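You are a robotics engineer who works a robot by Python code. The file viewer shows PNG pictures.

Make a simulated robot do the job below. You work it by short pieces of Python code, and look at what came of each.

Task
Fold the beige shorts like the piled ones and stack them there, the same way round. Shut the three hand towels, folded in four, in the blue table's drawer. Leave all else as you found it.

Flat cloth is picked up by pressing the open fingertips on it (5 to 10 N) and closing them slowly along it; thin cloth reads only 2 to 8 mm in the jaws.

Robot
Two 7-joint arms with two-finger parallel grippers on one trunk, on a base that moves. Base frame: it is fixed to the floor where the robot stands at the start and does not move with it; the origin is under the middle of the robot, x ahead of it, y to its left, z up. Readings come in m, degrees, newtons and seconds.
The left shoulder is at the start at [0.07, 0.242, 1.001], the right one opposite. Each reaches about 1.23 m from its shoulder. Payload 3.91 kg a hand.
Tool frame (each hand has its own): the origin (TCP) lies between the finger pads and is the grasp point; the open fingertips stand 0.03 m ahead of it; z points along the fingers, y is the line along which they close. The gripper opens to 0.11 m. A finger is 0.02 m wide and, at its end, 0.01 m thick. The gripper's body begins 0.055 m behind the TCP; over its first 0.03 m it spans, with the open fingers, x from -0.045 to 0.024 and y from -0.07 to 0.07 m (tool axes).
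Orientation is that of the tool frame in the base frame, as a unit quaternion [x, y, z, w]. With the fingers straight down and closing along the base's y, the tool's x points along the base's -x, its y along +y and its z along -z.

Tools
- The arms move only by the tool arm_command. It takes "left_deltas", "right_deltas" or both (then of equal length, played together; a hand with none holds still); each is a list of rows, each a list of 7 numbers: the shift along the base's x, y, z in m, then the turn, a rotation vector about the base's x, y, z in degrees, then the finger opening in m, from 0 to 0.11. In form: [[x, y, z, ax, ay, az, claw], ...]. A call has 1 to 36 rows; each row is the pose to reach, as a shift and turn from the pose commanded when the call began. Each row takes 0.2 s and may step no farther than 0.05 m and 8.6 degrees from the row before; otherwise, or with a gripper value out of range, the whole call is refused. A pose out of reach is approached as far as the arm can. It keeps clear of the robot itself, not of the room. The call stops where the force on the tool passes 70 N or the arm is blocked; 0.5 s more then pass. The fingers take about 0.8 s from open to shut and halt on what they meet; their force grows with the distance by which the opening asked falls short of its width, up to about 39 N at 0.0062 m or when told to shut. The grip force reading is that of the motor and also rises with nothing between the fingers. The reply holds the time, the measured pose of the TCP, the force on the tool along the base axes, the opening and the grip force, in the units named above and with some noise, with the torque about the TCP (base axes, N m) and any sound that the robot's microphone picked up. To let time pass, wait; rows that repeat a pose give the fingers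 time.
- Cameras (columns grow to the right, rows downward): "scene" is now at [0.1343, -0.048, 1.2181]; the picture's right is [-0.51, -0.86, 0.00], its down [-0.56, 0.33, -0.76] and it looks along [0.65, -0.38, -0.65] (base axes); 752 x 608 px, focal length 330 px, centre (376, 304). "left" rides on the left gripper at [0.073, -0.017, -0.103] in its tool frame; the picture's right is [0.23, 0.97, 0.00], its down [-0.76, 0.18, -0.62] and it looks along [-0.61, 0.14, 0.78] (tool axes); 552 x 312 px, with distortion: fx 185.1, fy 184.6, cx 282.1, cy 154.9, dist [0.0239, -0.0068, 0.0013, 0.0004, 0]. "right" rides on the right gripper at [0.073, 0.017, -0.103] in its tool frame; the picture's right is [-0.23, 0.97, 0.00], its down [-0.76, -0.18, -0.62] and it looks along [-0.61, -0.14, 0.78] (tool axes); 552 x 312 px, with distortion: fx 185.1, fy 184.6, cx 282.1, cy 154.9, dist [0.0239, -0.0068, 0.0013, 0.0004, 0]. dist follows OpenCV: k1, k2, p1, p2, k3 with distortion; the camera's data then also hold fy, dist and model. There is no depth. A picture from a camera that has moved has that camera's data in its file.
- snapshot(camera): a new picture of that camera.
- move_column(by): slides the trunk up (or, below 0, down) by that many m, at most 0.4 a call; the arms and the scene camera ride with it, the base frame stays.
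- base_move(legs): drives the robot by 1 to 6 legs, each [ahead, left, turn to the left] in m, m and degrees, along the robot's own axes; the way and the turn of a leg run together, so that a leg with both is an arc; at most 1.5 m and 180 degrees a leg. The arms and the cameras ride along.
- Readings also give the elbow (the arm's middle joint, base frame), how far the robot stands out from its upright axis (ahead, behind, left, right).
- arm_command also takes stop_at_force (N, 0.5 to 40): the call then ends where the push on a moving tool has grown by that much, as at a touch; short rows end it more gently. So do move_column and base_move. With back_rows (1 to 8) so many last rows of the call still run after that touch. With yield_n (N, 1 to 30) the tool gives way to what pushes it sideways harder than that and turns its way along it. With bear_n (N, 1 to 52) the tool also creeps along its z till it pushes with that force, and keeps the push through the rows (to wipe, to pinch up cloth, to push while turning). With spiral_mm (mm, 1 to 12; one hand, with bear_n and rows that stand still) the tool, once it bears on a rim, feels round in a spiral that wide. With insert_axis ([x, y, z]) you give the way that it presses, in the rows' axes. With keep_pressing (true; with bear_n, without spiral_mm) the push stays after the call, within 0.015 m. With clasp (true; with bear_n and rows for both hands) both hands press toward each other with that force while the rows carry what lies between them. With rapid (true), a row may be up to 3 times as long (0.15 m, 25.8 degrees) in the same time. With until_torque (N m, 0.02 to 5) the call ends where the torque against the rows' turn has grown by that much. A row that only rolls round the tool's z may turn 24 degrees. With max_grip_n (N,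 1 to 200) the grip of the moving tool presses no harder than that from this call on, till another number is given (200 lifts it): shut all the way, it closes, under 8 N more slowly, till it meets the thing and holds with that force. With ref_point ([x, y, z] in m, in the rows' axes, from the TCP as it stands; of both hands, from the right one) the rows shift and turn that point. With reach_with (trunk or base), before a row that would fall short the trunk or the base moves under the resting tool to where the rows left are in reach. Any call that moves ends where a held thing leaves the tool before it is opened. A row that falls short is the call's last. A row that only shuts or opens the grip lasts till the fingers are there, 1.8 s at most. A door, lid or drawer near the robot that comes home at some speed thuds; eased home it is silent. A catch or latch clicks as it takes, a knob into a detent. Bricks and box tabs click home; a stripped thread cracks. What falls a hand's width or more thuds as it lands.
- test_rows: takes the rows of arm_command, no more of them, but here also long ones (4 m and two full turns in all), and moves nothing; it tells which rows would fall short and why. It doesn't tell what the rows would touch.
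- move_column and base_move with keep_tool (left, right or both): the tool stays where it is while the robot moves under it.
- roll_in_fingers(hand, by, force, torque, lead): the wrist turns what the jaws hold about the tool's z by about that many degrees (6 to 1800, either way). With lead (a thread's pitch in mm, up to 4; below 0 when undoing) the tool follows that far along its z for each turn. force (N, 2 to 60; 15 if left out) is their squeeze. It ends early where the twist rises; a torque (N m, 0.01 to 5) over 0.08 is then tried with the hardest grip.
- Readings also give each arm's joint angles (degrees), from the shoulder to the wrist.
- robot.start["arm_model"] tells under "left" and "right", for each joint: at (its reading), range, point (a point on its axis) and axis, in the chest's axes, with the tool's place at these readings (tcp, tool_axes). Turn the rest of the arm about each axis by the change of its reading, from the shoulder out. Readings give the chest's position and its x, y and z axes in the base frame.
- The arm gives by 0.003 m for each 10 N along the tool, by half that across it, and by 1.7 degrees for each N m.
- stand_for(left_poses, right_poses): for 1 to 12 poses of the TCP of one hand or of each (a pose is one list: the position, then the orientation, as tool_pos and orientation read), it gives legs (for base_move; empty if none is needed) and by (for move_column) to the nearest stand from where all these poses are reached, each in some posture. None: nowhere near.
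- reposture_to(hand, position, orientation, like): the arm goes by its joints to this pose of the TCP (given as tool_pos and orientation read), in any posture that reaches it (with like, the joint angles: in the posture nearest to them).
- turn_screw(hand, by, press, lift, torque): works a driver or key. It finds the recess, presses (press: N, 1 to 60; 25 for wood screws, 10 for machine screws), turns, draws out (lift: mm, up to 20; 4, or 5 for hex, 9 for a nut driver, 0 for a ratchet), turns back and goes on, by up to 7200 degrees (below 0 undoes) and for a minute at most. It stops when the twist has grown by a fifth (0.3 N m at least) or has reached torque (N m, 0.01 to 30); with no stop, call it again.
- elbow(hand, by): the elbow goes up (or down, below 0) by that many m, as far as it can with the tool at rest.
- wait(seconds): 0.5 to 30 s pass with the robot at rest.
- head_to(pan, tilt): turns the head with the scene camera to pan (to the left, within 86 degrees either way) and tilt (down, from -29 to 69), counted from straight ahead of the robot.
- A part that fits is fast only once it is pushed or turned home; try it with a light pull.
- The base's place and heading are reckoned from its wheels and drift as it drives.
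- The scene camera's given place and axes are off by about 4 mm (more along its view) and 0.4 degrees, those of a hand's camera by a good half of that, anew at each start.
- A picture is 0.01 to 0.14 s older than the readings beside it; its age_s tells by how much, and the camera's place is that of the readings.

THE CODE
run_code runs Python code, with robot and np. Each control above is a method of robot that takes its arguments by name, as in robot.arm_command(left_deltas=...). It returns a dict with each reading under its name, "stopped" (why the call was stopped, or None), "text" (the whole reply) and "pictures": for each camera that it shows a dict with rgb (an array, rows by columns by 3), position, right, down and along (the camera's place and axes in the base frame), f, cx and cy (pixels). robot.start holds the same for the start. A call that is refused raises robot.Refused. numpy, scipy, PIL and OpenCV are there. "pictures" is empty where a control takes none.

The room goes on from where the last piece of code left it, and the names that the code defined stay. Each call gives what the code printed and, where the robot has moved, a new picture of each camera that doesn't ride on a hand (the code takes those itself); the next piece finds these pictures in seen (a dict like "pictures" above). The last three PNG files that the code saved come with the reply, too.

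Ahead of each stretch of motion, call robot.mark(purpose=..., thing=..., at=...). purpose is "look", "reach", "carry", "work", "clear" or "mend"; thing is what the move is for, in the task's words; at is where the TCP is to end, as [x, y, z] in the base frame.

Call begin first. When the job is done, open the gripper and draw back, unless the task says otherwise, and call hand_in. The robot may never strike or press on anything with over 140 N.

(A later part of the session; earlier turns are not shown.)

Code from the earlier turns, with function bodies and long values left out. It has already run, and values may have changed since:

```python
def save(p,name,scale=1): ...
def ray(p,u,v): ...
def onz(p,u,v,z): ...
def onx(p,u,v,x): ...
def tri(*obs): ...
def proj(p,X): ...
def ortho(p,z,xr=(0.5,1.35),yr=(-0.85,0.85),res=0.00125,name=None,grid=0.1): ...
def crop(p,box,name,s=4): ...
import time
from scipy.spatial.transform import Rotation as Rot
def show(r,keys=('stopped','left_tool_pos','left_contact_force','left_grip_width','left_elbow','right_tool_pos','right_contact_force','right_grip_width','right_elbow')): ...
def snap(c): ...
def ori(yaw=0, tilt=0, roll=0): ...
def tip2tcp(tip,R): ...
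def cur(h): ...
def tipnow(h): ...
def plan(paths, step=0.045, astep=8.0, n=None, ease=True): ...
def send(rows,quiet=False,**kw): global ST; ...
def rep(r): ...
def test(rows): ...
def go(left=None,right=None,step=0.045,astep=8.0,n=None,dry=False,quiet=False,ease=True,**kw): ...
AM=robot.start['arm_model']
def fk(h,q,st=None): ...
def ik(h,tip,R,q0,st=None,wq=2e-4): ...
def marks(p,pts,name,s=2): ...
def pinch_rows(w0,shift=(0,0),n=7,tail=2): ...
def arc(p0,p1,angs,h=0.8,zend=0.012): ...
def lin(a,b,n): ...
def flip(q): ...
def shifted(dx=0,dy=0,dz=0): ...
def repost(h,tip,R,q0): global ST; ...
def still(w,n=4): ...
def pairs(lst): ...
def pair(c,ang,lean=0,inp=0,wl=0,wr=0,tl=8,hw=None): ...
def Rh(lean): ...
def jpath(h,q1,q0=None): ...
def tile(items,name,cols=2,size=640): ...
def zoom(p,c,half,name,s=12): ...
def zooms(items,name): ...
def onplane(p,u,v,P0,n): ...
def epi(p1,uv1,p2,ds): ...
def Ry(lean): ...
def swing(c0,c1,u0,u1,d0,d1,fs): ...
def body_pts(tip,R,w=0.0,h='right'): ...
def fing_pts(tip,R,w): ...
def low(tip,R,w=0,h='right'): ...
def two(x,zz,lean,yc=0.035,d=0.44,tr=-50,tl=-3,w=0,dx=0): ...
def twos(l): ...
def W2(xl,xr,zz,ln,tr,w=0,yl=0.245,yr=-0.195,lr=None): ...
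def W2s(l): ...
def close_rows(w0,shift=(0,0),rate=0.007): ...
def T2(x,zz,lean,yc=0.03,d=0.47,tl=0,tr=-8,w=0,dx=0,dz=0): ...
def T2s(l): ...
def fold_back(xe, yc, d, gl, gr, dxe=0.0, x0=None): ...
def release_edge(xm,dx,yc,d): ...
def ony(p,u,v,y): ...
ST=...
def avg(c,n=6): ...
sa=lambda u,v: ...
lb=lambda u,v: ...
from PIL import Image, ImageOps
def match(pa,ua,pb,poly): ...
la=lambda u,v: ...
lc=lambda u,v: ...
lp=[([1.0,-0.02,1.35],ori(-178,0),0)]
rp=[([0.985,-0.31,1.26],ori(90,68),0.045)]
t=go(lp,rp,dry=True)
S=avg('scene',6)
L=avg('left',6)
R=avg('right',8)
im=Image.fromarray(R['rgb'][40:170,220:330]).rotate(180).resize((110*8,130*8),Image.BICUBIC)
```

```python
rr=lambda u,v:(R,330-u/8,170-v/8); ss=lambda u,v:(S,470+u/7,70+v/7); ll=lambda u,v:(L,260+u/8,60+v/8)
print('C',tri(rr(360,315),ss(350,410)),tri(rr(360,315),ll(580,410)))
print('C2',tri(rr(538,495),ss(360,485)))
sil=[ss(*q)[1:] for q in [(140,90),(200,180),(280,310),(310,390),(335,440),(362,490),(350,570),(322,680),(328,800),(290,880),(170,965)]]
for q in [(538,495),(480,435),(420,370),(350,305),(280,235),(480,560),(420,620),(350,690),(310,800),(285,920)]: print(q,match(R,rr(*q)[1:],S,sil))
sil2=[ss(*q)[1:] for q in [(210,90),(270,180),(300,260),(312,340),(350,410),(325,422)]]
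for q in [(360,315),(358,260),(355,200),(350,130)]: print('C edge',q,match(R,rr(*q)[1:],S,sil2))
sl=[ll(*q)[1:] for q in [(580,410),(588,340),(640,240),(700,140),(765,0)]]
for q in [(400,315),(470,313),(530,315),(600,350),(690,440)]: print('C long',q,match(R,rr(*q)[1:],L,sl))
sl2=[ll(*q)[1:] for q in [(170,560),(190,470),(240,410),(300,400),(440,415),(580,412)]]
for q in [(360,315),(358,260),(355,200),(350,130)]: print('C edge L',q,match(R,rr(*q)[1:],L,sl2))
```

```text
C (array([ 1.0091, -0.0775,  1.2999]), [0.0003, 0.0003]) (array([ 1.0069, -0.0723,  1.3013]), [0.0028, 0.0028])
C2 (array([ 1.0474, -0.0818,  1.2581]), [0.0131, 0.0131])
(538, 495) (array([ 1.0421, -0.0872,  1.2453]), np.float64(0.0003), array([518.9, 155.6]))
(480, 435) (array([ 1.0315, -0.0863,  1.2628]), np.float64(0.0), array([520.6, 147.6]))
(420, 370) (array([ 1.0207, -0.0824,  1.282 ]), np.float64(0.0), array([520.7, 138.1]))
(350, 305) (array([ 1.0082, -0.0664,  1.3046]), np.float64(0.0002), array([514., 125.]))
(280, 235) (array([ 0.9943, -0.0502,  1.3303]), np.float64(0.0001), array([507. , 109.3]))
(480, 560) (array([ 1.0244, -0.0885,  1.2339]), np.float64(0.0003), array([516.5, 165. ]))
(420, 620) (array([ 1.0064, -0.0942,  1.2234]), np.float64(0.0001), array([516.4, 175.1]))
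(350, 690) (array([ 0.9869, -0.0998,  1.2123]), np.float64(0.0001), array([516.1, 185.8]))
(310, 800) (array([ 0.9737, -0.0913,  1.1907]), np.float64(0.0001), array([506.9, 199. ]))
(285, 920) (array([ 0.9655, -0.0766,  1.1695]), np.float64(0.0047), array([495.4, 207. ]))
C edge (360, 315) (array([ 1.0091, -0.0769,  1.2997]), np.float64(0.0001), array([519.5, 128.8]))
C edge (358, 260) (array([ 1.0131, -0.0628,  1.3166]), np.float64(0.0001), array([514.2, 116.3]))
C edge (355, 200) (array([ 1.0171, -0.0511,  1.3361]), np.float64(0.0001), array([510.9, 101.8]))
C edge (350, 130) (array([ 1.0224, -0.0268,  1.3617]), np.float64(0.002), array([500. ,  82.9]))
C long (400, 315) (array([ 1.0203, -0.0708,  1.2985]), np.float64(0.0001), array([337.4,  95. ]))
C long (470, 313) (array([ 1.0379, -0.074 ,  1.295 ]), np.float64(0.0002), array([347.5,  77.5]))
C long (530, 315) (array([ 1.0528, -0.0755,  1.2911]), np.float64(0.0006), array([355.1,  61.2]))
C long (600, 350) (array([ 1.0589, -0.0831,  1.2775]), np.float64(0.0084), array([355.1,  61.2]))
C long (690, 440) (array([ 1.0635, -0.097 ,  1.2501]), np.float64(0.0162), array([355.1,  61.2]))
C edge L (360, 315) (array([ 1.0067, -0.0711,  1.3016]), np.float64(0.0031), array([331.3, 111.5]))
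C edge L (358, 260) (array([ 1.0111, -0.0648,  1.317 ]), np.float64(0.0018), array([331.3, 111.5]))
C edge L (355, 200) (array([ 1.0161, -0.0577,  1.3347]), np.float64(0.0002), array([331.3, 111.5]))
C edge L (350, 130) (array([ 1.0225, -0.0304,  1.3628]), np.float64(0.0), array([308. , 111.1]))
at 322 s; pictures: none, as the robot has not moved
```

```python
lp=[([1.03,-0.02,1.33],ori(-208,-58),0)]
t=go(lp,dry=True); print(t['text'][:300])
if 'every row' in t['text']:
    robot.mark(purpose='work',thing='hand towels',at=[1.008,-0.008,1.346])
    go(lp,astep=7)
    time.sleep(1.5)
    S=avg('scene',4); L=avg('left',4); R=avg('right',6); save(L,'l.png',2); crop(S,(400,20,620,300),'s.png',4)
    Image.fromarray(R['rgb'][0:200,180:380]).rotate(180).resize((1000,1000),Image.BICUBIC).save('r.png')
```

```text
9 rows
TEST every row is in reach
every row is in reach
t325.1 stop=None
  l tip [1.0306, -0.0213, 1.3302] F [0.0, 2.8, -1.1] w 0.0038 g 39 el [0.628, 0.504, 1.3671]
  r tip [0.9851, -0.3095, 1.2602] F [1.2, -0.6, 0.8] w 0.0449 g 0 el [0.609, -0.815, 1.184]
   ["left joints allow a turn about the tool's z of: [40.0, -360.0]"]
at 327 s; pictures: scene, l.png, s.png, r.png
```

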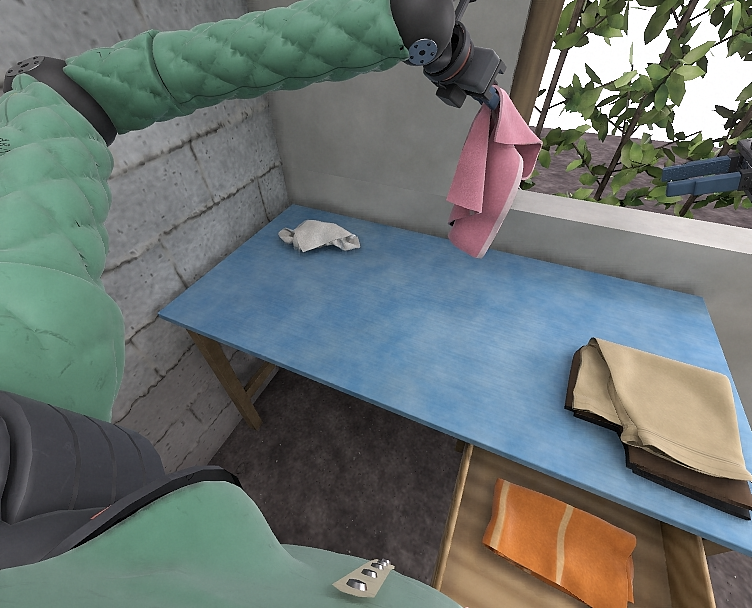

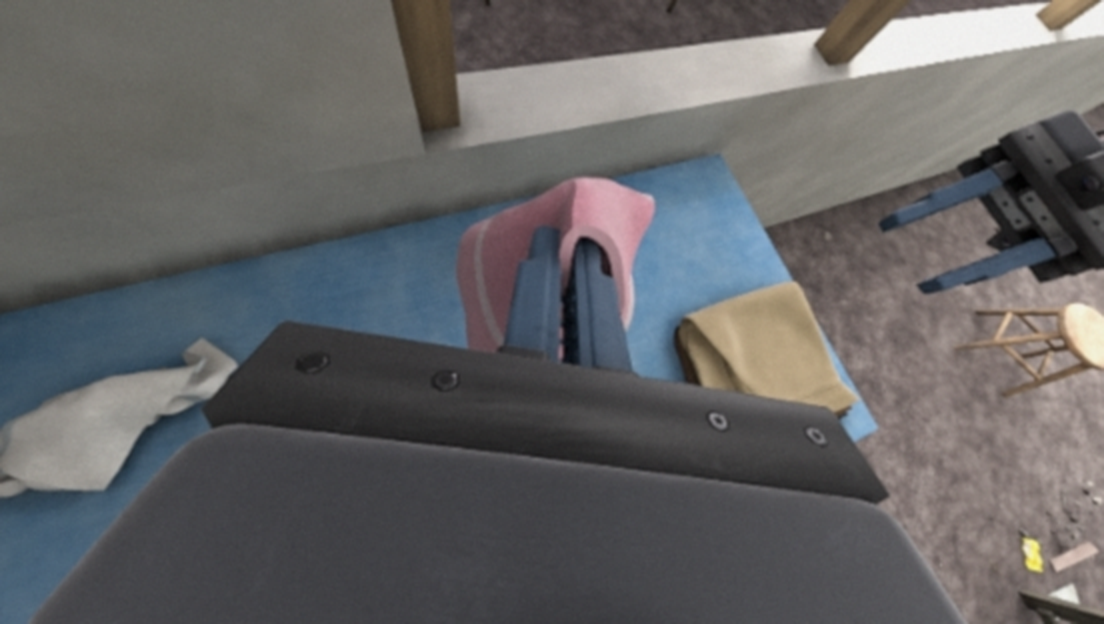

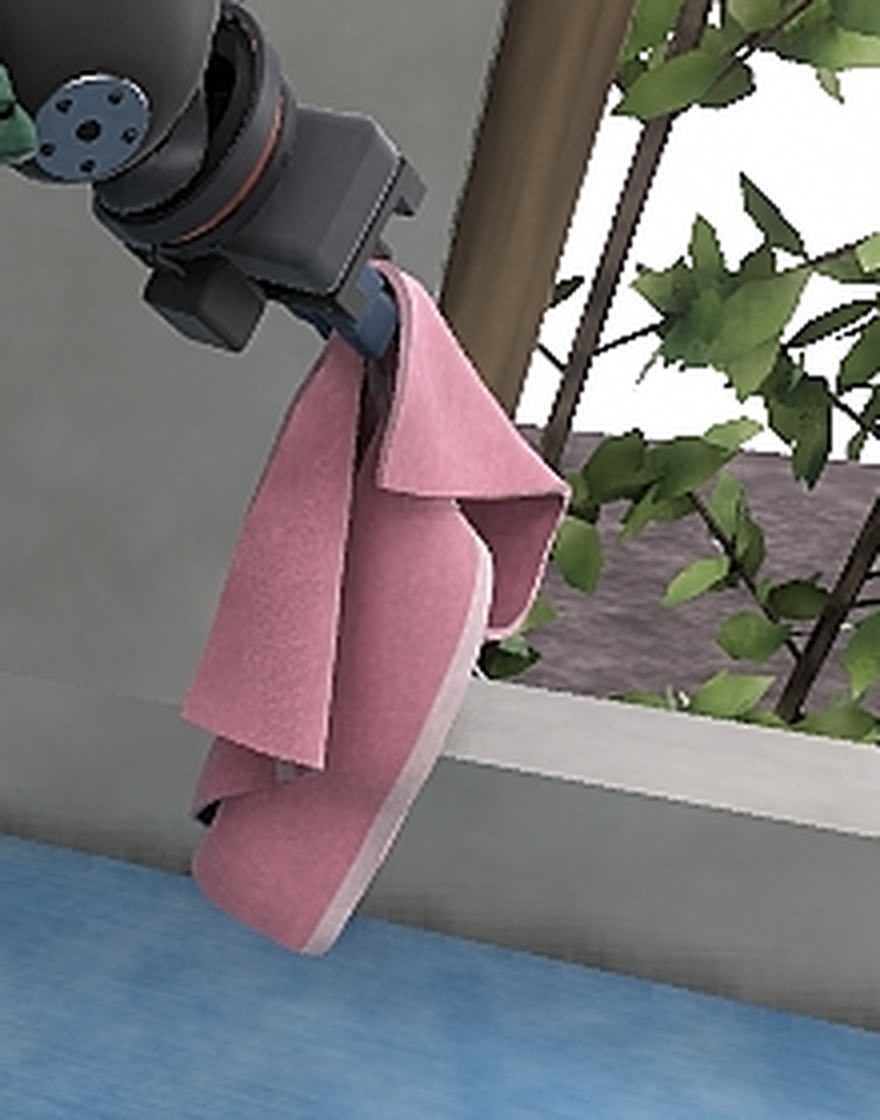

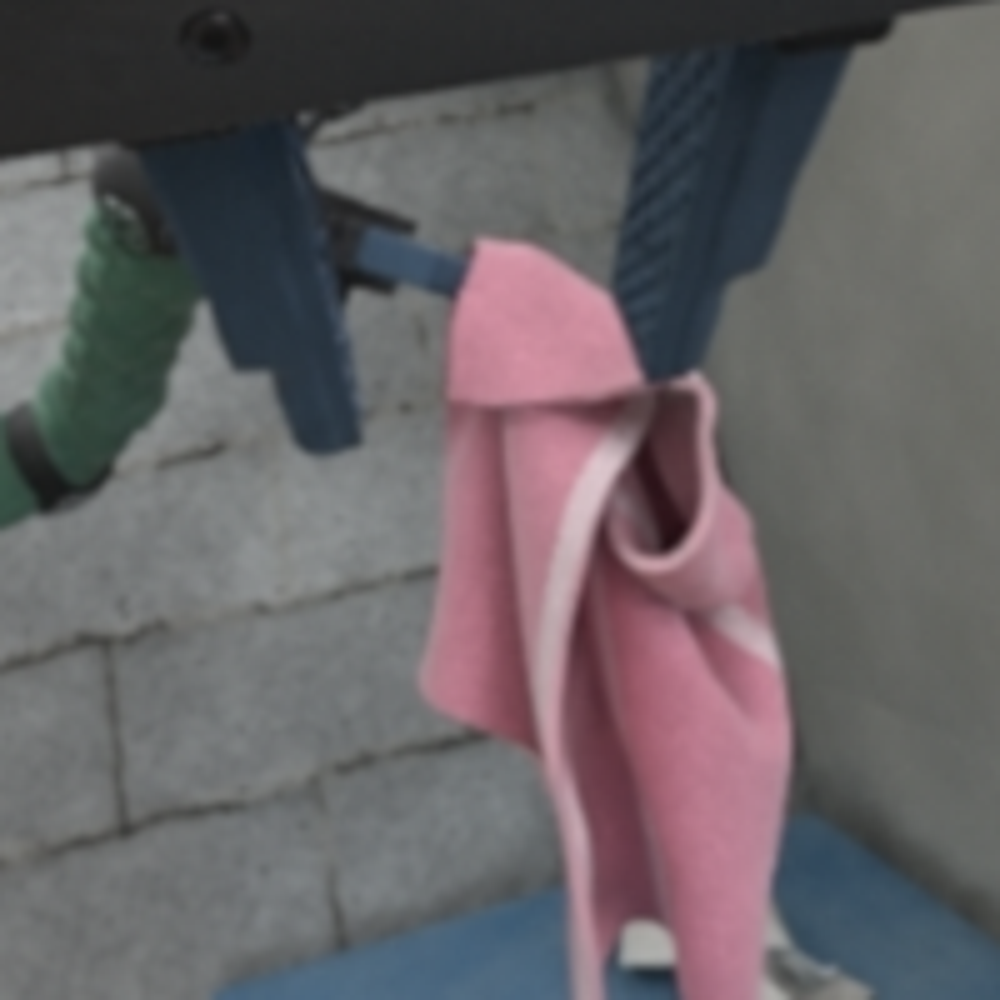

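```python
S=avg('scene',4); R=avg('right',8)
rr=lambda u,v:(R,380-u/5,200-v/5); ss=lambda u,v:(S,400+u/4,20+v/4)
print('C',tri(rr(447,402),ss(380,487)))
print('C2',tri(rr(425,695),ss(322,768)),tri(rr(425,695),ss(185,717)))
silR=[rr(*q)[1:] for q in [(450,405),(443,520),(432,620),(420,680),(428,703),(480,730),(540,757)]]
for q in [(322,768),(330,680),(345,570),(280,755),(230,738),(185,717)]: print(q,match(S,ss(*q)[1:],R,silR))
silR=[rr(*q)[1:] for q in [(447,402),(500,407),(570,403),(640,385),(700,378),(715,420)]]
for q in [(420,495),(470,498),(520,497),(567,490)]: print('CB',q,match(S,ss(*q)[1:],R,silR))
silR=[rr(*q)[1:] for q in [(447,402),(450,340),(460,290),(478,240)]]
for q in [(388,430),(400,360),(400,310)]: print('CA',q,match(S,ss(*q)[1:],R,silR))
silR=[rr(*q)[1:] for q in [(640,410),(590,480),(555,580),(540,700),(570,830),(585,990)]]
for q in [(485,570),(470,670),(420,770)]: print('ridge',q,match(S,ss(*q)[1:],R,silR))
print(R['position'])
Image.fromarray(R['rgb'][20:150,250:330]).rotate(180).resize((80*9,130*9),Image.BICUBIC).save('r.png')
```

```text
C (array([ 0.9941, -0.0429,  1.2804]), [0.0024, 0.0024])
C2 (array([ 0.961 , -0.05  ,  1.1657]), [0.0052, 0.0052]) (array([0.9649, 0.0204, 1.163 ]), [0.0053, 0.0053])
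(322, 768) (array([ 1.0022, -0.0462,  1.138 ]), np.float64(0.0006), array([272.8,  49. ]))
(330, 680) (array([ 0.9722, -0.0433,  1.1985]), np.float64(0.0001), array([293.5,  77.3]))
(345, 570) (array([ 0.9863, -0.0368,  1.2433]), np.float64(0.0002), array([291.1, 100.6]))
(280, 755) (array([ 0.9767, -0.0274,  1.1533]), np.float64(0.0), array([287.5,  55.8]))
(230, 738) (array([ 0.9626, -0.0037,  1.1642]), np.float64(0.0), array([295.3,  61.9]))
(185, 717) (array([0.9635, 0.0204, 1.1697]), np.float64(0.0), array([295.5,  66.4]))
CB (420, 495) (array([ 0.9932, -0.0603,  1.2793]), np.float64(0.0018), array([290.6, 119.6]))
CB (470, 498) (array([ 1.0023, -0.0801,  1.2761]), np.float64(0.0), array([285.7, 119.1]))
CB (520, 497) (array([ 1.0401, -0.0991,  1.2673]), np.float64(0.0001), array([265.1, 119.6]))
CB (567, 490) (array([ 1.0585, -0.1175,  1.267 ]), np.float64(0.0), array([253.9, 122.5]))
CA (388, 430) (array([ 0.9992, -0.0396,  1.2993]), np.float64(0.0), array([290.2, 127. ]))
CA (400, 360) (array([ 1.0077, -0.0368,  1.324 ]), np.float64(0.0001), array([288.8, 138. ]))
CA (400, 310) (array([ 1.0155, -0.0312,  1.3401]), np.float64(0.0001), array([287. , 144.7]))
ridge (485, 570) (array([ 1.0383, -0.0939,  1.2347]), np.float64(0.0006), array([262.5, 102.7]))
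ridge (470, 670) (array([ 1.0137, -0.1015,  1.1962]), np.float64(0.0005), array([269.8,  77.6]))
ridge (420, 770) (array([ 1.0043, -0.0931,  1.1468]), np.float64(0.0004), array([269.2,  47.9]))
[ 0.9685 -0.4601  1.2416]
at 328 s; pictures: r.png
```

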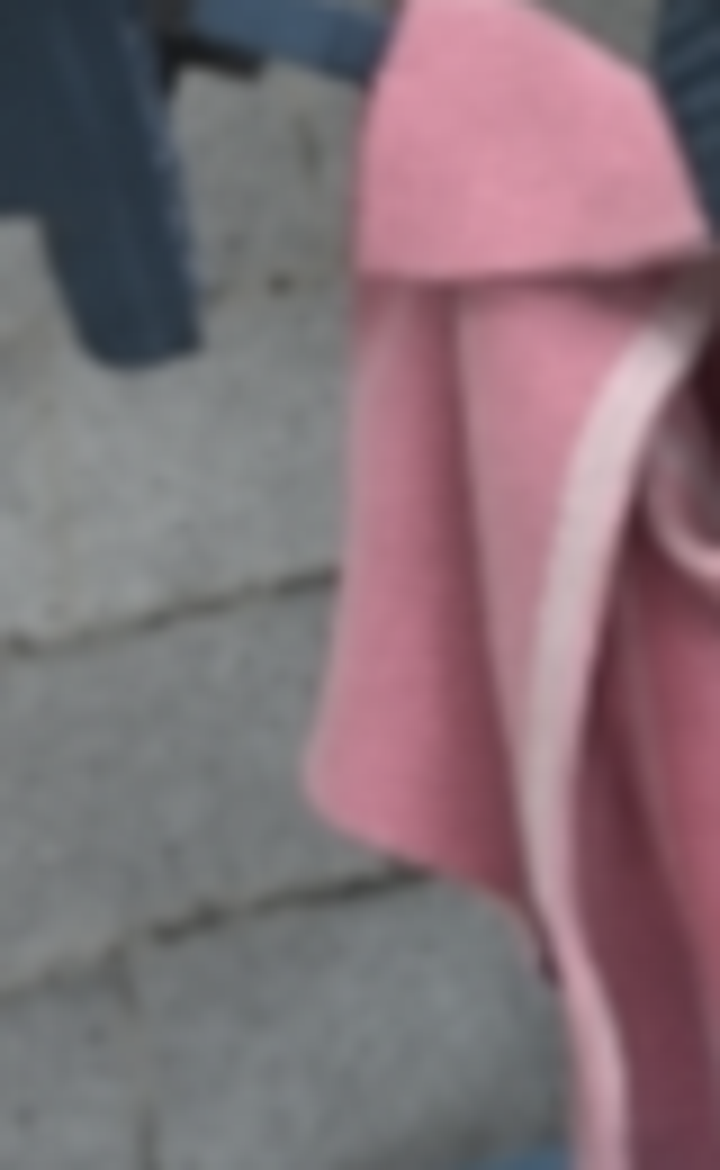

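```python
print(ST['right_joint angles'],ST['left_joint angles'],AM['right']['range'])
C2=np.array([0.963,-0.049,1.162])
Rg=ori(68,135); zt=Rg.apply([0,0,1])
rp=[([0.96,-0.20,1.16],ori(92,105),0.042),(C2-0.045*zt,Rg,0.042)]
t=go(right=rp,dry=True); print(t['text'][:600])
```

```text
[69.6, 54.9, -55.1, 103.8, 131.5, -61.1, -50.6] [103.5, 52.9, -85.8, 118.6, 63.9, -55.7, -131.2] [[-66.0, 170.0], [-23.0, 147.0], [-147.0, 147.0], [2.0, 144.0], [-164.0, 164.0], [-115.0, 115.0], [-172.0, 172.0]]
11 rows
TEST every row is in reach
every row is in reach
at 328 s; pictures: scene
```

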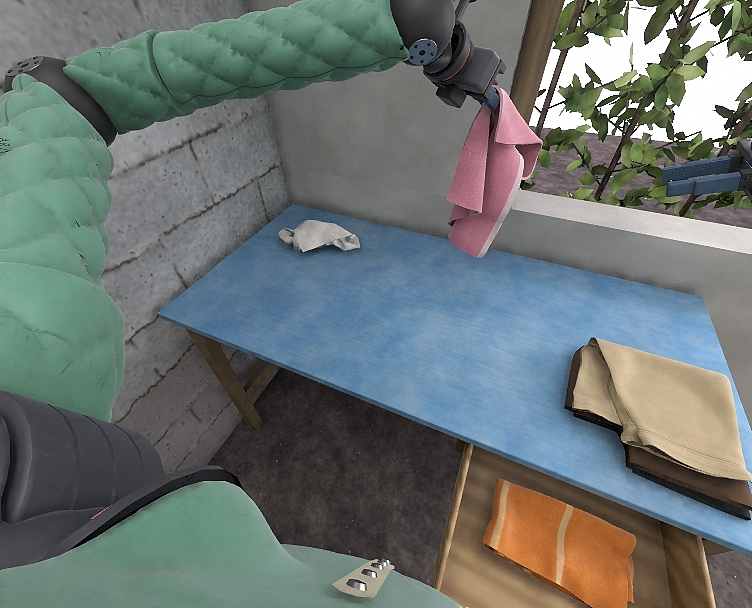

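```python
def simq(h,wp,**k):
    rows=plan({h:wp},**k)[h]; p0,R0=cur(h); q=np.array(ST[h+'_joint angles'],float)
    for r in rows:
        R_=Rot.from_rotvec(np.radians(r[3:6]))*R0; tip=p0+r[:3]+0.03*R_.apply([0,0,1])
        q,e,el=ik(h,tip,R_,q,wq=1e-3); print(q,e,el)
C2=np.array([0.963,-0.049,1.282])
Rg=ori(68,135); zt=Rg.apply([0,0,1])
rp=[([0.935,-0.20,1.235],ori(58,88),0.042),(C2-0.055*zt,Rg,0.042)]
simq('right',rp)
lp=[([1.03,-0.021,1.41],ori(-208,-58),0),([1.03,-0.021,1.45],ori(-208,-58),0)]
t=go(lp,rp,dry=True); print(t['text'][:600])
```

```text
[ 67.  56. -55. 107. 130. -53. -48.] 0.001 [ 0.6  -0.82  1.18]
[ 65.  57. -56. 113. 126. -43. -44.] 0.001 [ 0.59 -0.83  1.17]
[ 65.  59. -58. 118. 119. -32. -37.] 0.002 [ 0.58 -0.83  1.17]
[ 67.  59. -64. 122. 106. -20. -24.] 0.006 [ 0.58 -0.84  1.18]
[ 55.  55. -53. 126.  73. -21.   5.] 0.014 [ 0.58 -0.81  1.11]
[ 47.  48. -45. 126.  60. -20.  11.] 0.005 [ 0.58 -0.78  1.04]
[ 43.  45. -45. 125.  58. -12.   9.] 0.001 [ 0.59 -0.75  1.01]
[ 43.  42. -47. 123.  57.  -4.   8.] 0.001 [ 0.59 -0.73  0.99]
[ 43.  40. -50. 120.  55.   6.   8.] 0.002 [ 0.6  -0.71  0.98]
[ 44.  37. -53. 117.  53.  14.   9.] 0.001 [ 0.62 -0.69  0.97]
[ 44.  34. -55. 114.  50.  22.  10.] 0.001 [ 0.63 -0.67  0.97]
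[ 45.  31. -56. 111.  48.  28.  11.] 0.001 [ 0.64 -0.64  0.96]
12 rows
TEST every row is in reach
every row is in reach
at 328 s; pictures: scene
```

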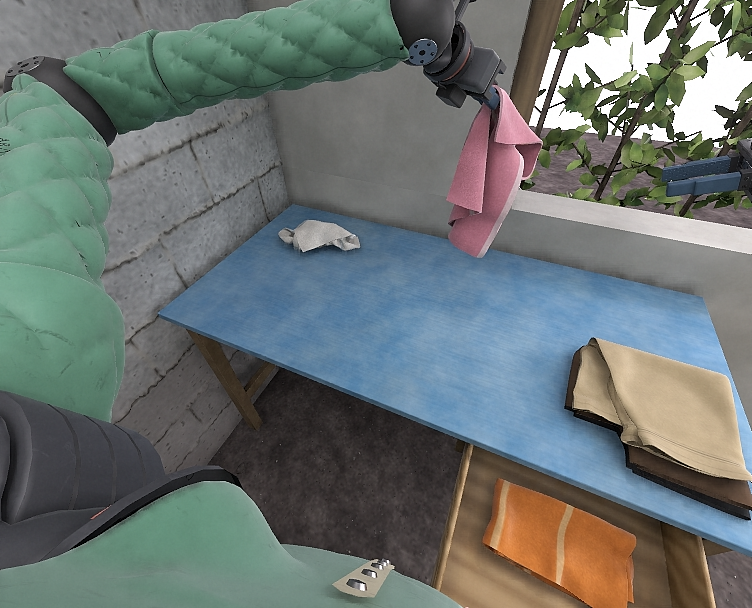

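```python
robot.mark(purpose='reach',thing='hand towels',at=[0.94,-0.105,1.222])
go(lp,rp,astep=7)
print(ST['right_joint angles'])
time.sleep(1.5)
S=avg('scene',3); R=avg('right',4); Ra=R
Image.fromarray(R['rgb']).rotate(180).resize((1104,624),Image.BICUBIC).save('r.png'); crop(S,(400,0,620,260),'s.png',4)
print(proj(R,C2),proj(S,C2))
```

```text
t332.2 stop=None
  l tip [1.0297, -0.0201, 1.4494] F [-0.3, 2.7, -0.9] w 0.0038 g 39 el [0.63, 0.488, 1.419]
  r tip [0.9484, -0.0858, 1.2431] F [1.6, -2.2, 0.7] w 0.0419 g 0 el [0.617, -0.62, 0.92]
   ["left joints allow a turn about the tool's z of: [30.0, -350.0]", "right joints allow a turn about the tool's z of: [180.0, -270.0]"]
[39.7, 28.1, -48.5, 112.0, 33.9, 23.2, 22.2]
[282.45786734  99.26811158] [497.2478194  146.26656364]
at 333 s; pictures: scene, r.png, s.png
```

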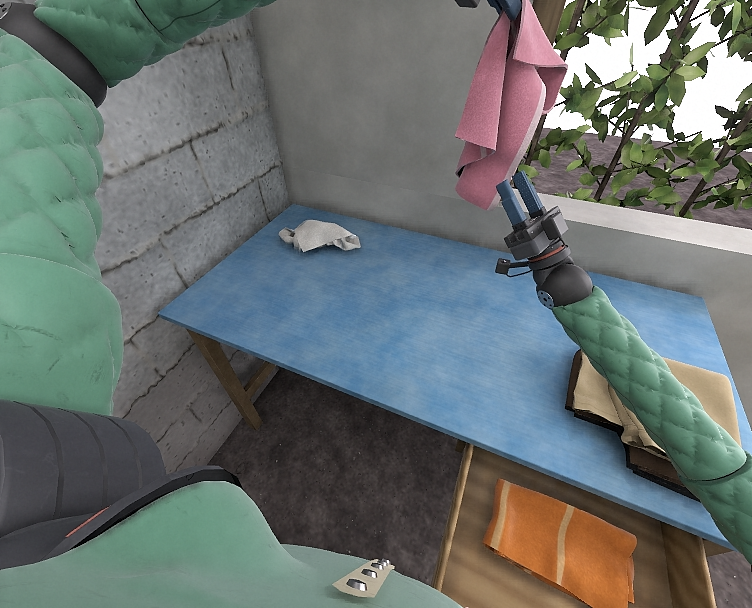

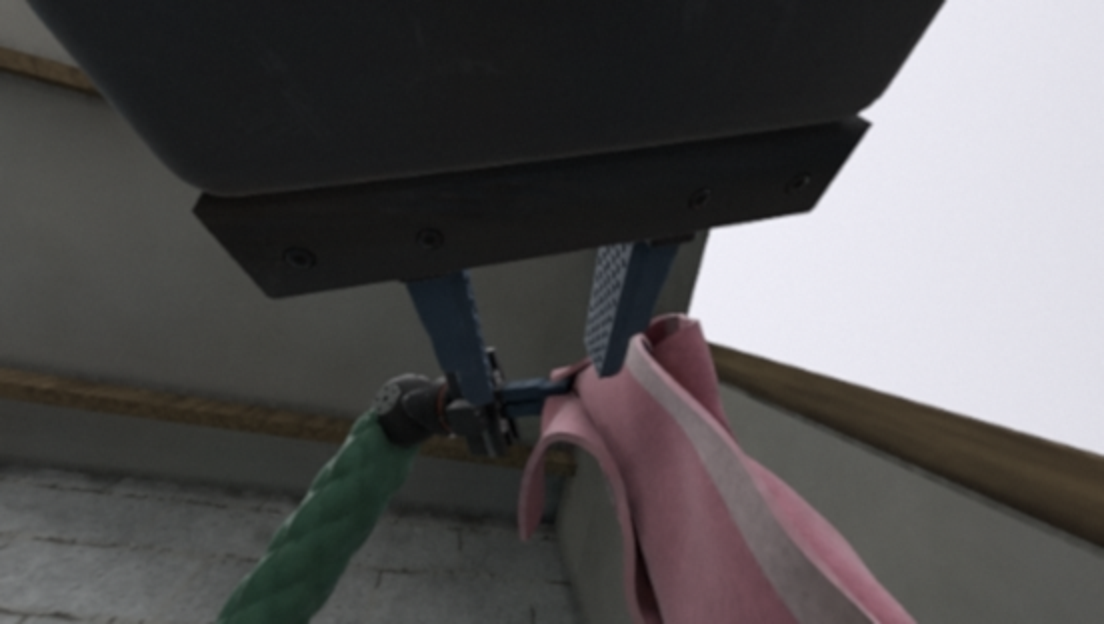

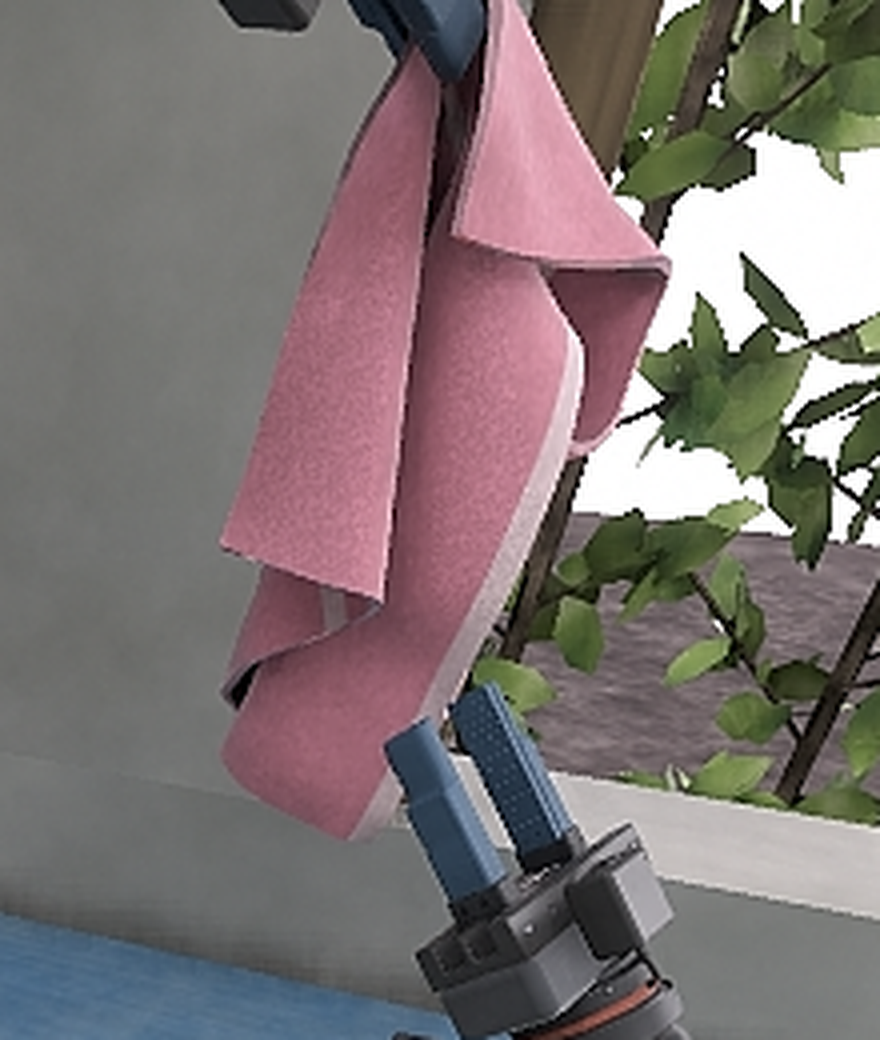

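```python
r2=lambda u,v:(R,552-u/2,312-v/2); ss=lambda u,v:(S,400+u/4,v/4)
print('C2',tri(r2(523,540),ss(222,545)))
silR=[r2(*q)[1:] for q in [(523,540),(527,500),(535,460),(550,438),(575,436),(600,455),(620,500),(632,570),(636,620)]]
for q in [(260,558),(300,575),(340,590),(378,600),(340,630),(290,650),(240,680)]: print('B',q,match(S,ss(*q)[1:],R,silR))
silR=[r2(*q)[1:] for q in [(521,540),(519,505),(526,465),(540,435),(545,400)]]
for q in [(240,480),(270,380),(310,260)]: print('A',q,match(S,ss(*q)[1:],R,silR))
silR=[r2(*q)[1:] for q in [(640,340),(635,365),(700,440),(760,540),(830,620)]]
for q in [(575,380),(530,520),(470,630)]: print('ridge',q,match(S,ss(*q)[1:],R,silR))
Image.fromarray(R['rgb'][10:140,210:320]).rotate(180).resize((110*8,130*8),Image.BICUBIC).save('r.png')
```

```text
C2 (array([0.9687, 0.0224, 1.2877]), [0.0033, 0.0033])
B (260, 558) (array([0.9673, 0.0076, 1.2832]), np.float64(0.0001), array([289.8,  48.7]))
B (300, 575) (array([ 0.9647, -0.0111,  1.2797]), np.float64(0.0003), array([288.2,  63.3]))
B (340, 590) (array([ 0.9635, -0.0296,  1.2768]), np.float64(0.0001), array([285. ,  79.3]))
B (378, 600) (array([ 0.994 , -0.0427,  1.2644]), np.float64(0.0), array([250.7,  81.5]))
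B (340, 630) (array([ 0.9599, -0.0336,  1.2619]), np.float64(0.0002), array([285.8,  75.3]))
B (290, 650) (array([ 0.9586, -0.0146,  1.2505]), np.float64(0.0), array([289.8,  48.7]))
B (240, 680) (array([1.0011, 0.0064, 1.2206]), np.float64(0.0079), array([234.1,   3.7]))
A (240, 480) (array([0.9709, 0.0225, 1.3114]), np.float64(0.0), array([292.1,  52.5]))
A (270, 380) (array([0.9763, 0.018 , 1.3476]), np.float64(0.0001), array([290.4,  71.5]))
A (310, 260) (array([0.9877, 0.0128, 1.3863]), np.float64(0.0), array([285.7,  86.5]))
ridge (575, 380) (array([ 1.0378, -0.0943,  1.3454]), np.float64(0.0001), array([232.5, 139.5]))
ridge (530, 520) (array([ 1.0152, -0.0942,  1.2983]), np.float64(0.0), array([233.3, 135.3]))
ridge (470, 630) (array([ 1.0069, -0.0842,  1.2535]), np.float64(0.0004), array([223.7, 117. ]))
at 333 s; pictures: r.png
```

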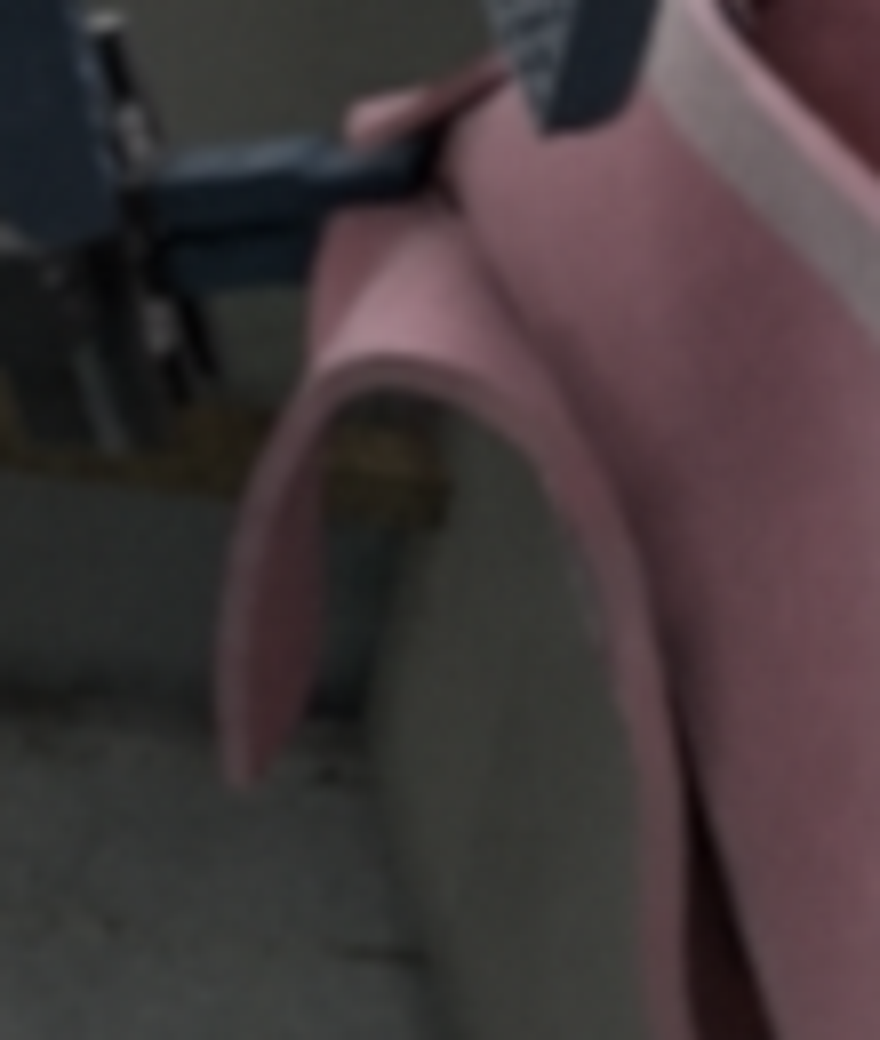

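```python
C2=np.array([0.968,0.023,1.287])
Rg=Rot.from_euler('y',18,degrees=True)*ori(86,163); zt=Rg.apply([0,0,1]); print(zt,Rg.apply([0,1,0]))
T=np.array([0.970,0.008,1.309])
rp=[(T-0.062*zt,Rg,0.034)]
simq('right',rp+[(T,Rg,0.034)])
t=go(right=rp+[(T,Rg,0.034)],dry=True); print(t['text'][:300])
```

```text
[0.31491105 0.2916595  0.90319752] [-0.94873979  0.06975647  0.30826424]
[ 38.  25. -48. 110.  35.  26.  23.] 0.0 [ 0.62 -0.59  0.91]
[ 37.  21. -48. 108.  37.  29.  24.] 0.0 [ 0.62 -0.56  0.89]
[ 36.  17. -47. 106.  39.  32.  24.] 0.0 [ 0.62 -0.52  0.87]
[ 35.  13. -47. 105.  41.  35.  25.] 0.0 [ 0.61 -0.48  0.86]
[ 34.   9. -47. 103.  43.  38.  26.] 0.0 [ 0.61 -0.45  0.85]
[ 35.   7. -46. 102.  44.  36.  26.] 0.0 [ 0.62 -0.43  0.86]
[ 38.   5. -44. 102.  45.  33.  25.] 0.0 [ 0.64 -0.41  0.87]
7 rows
TEST every row is in reach
every row is in reach
at 333 s; pictures: scene
```

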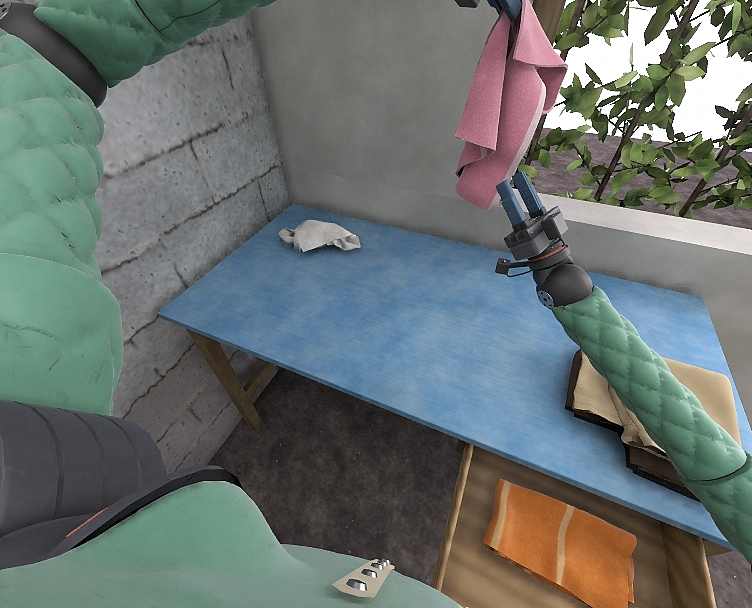

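```python
robot.mark(purpose='reach',thing='hand towels',at=[0.961,0.0,1.282])
ST=robot.elbow(hand='right',by=0.16); rep(ST); print(ST['right_joint angles'])
simq('right',rp+[(T,Rg,0.034)])
t=go(right=rp+[(T,Rg,0.034)],dry=True); print(t['text'][:300])
if 'every row' in t['text'] and ST['right_elbow'][2]>1.02:
    go(right=rp,step=0.03,astep=7); print(ST['right_joint angles'])
    S=avg('scene',2); R=avg('right',3)
    Image.fromarray(R['rgb']).rotate(180).resize((1104,624),Image.BICUBIC).save('r.png'); crop(S,(400,0,620,260),'s.png',4)
    print(proj(R,C2),proj(S,C2))
```

```text
t334.8 stop=None
  l tip [1.0296, -0.0204, 1.4499] F [0.0, 2.6, -1.5] w 0.0038 g 39 el [0.628, 0.488, 1.422]
  r tip [0.9481, -0.0854, 1.243] F [1.7, -2.3, 0.8] w 0.0419 g 0 el [0.686, -0.693, 1.077]
[61.8, 37.8, -76.9, 112.0, 70.0, 41.4, -4.0]
[ 61.  35. -77. 110.  70.  45.  -1.] 0.0 [ 0.7  -0.67  1.06]
[ 59.  32. -76. 108.  71.  49.   1.] 0.0 [ 0.7  -0.64  1.05]
[ 58.  28. -75. 106.  72.  52.   3.] 0.0 [ 0.71 -0.61  1.03]
[ 56.  25. -74. 105.  73.  56.   6.] 0.0 [ 0.72 -0.58  1.01]
[ 55.  21. -73. 103.  74.  59.   8.] 0.0 [ 0.72 -0.55  1.  ]
[ 56.  20. -72. 102.  75.  58.   8.] 0.0 [ 0.73 -0.53  1.  ]
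[ 58.  18. -70. 102.  77.  56.   7.] 0.0 [ 0.74 -0.52  1.02]
7 rows
TEST every row is in reach
every row is in reach
t336.6 stop=None
  l tip [1.0294, -0.0212, 1.4499] F [-0.1, 2.6, -1.2] w 0.0038 g 39 el [0.629, 0.487, 1.422]
  r tip [0.9507, -0.0111, 1.2528] F [1.3, -2.5, 0.5] w 0.0329 g 0 el [0.718, -0.549, 0.995]
   ["right joints allow a turn about the tool's z of: [160.0, -230.0]"]
[55.4, 20.8, -73.2, 103.9, 74.4, 59.7, 7.7]
[273.97298558  81.8574753 ] [457.26906774 135.14334957]
at 337 s; pictures: scene, r.png, s.png
```

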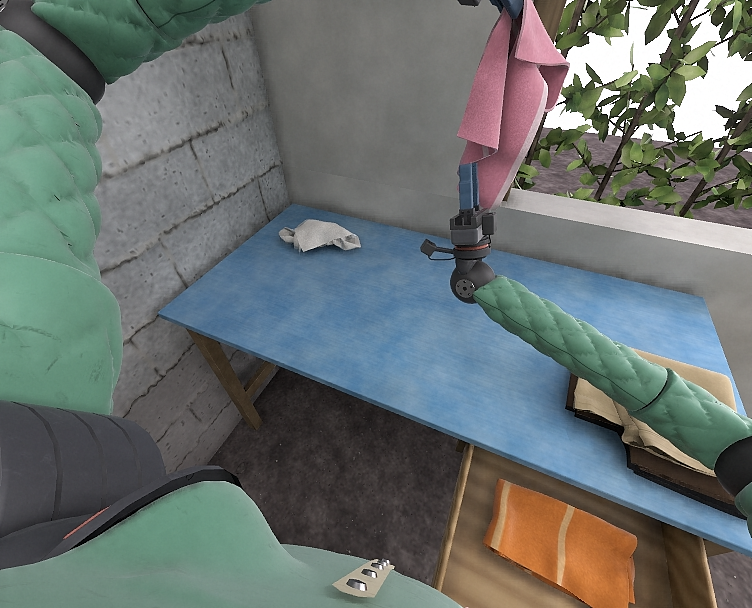

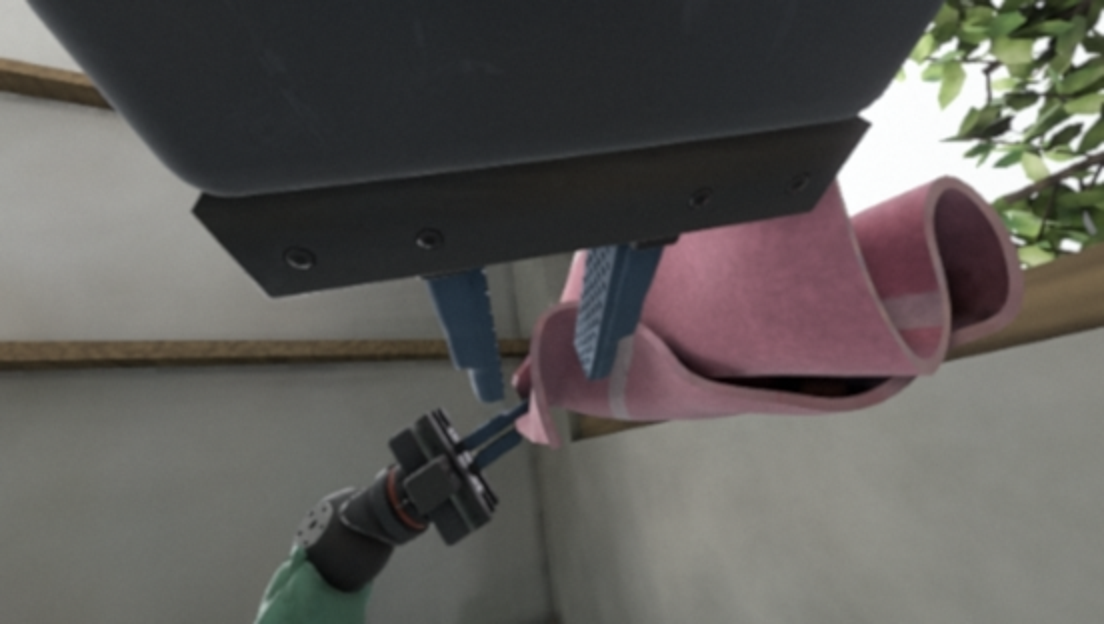

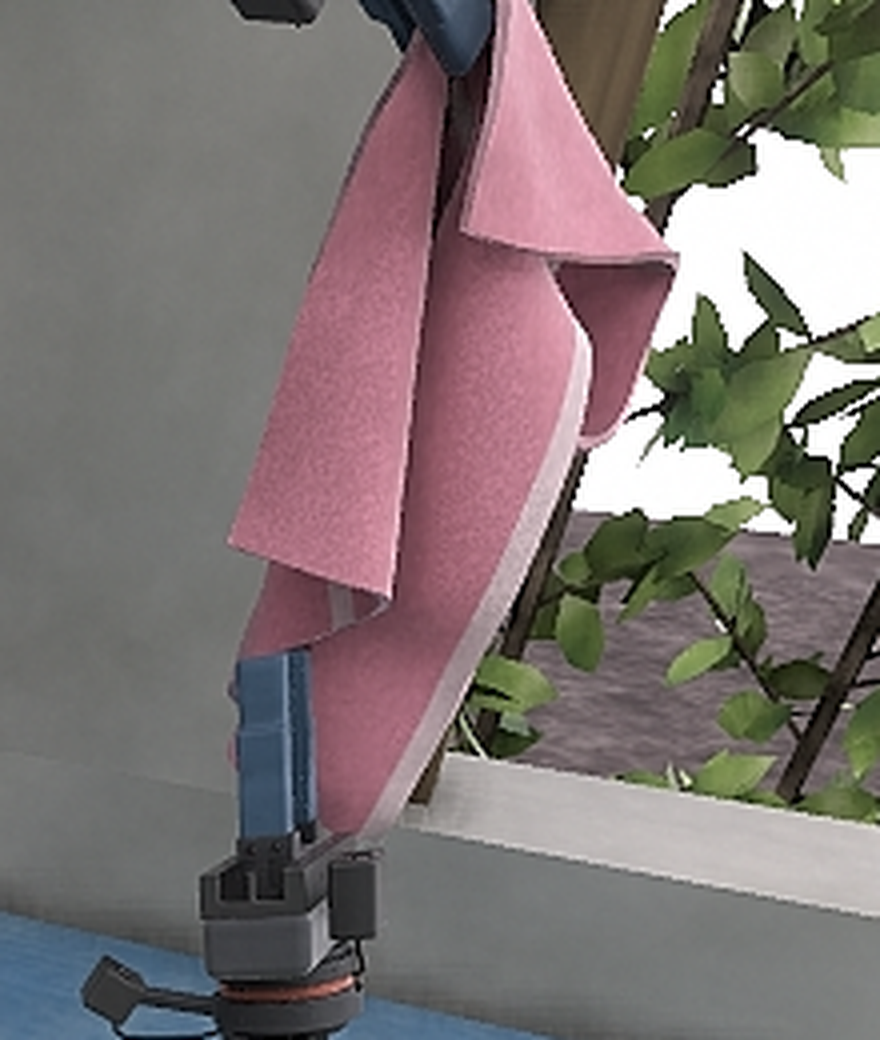

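```python
r2=lambda u,v:(R,552-u/2,312-v/2); ss=lambda u,v:(S,400+u/4,v/4)
P,e=tri(r2(552,445),ss(230,543)); print(P,e)
# keep the point on the hand camera's ray
o=np.array(R['position']); d=onz(R,*r2(552,445)[1:],1.3)-o; d/=np.linalg.norm(d); P=o+d*((P-o)@d); print(P)
T=P+0.013*np.array([-0.1,-0.97,-0.22])+0.024*np.array([0.1,-0.05,0.99]); print(T)
go(right=[(T,Rg,0.034)],step=0.022,quiet=True)
R=snap('right'); S=snap('scene')
Image.fromarray(R['rgb']).rotate(180).resize((1104,624),Image.BICUBIC).save('r.png'); crop(S,(400,0,620,260),'s.png',4)
```

```text
[0.9662 0.019  1.2865] [0.003, 0.003]
[0.96674349 0.01604531 1.28616356]
[0.96784349 0.00223531 1.30706356]
at 340 s; pictures: scene, r.png, s.png
```

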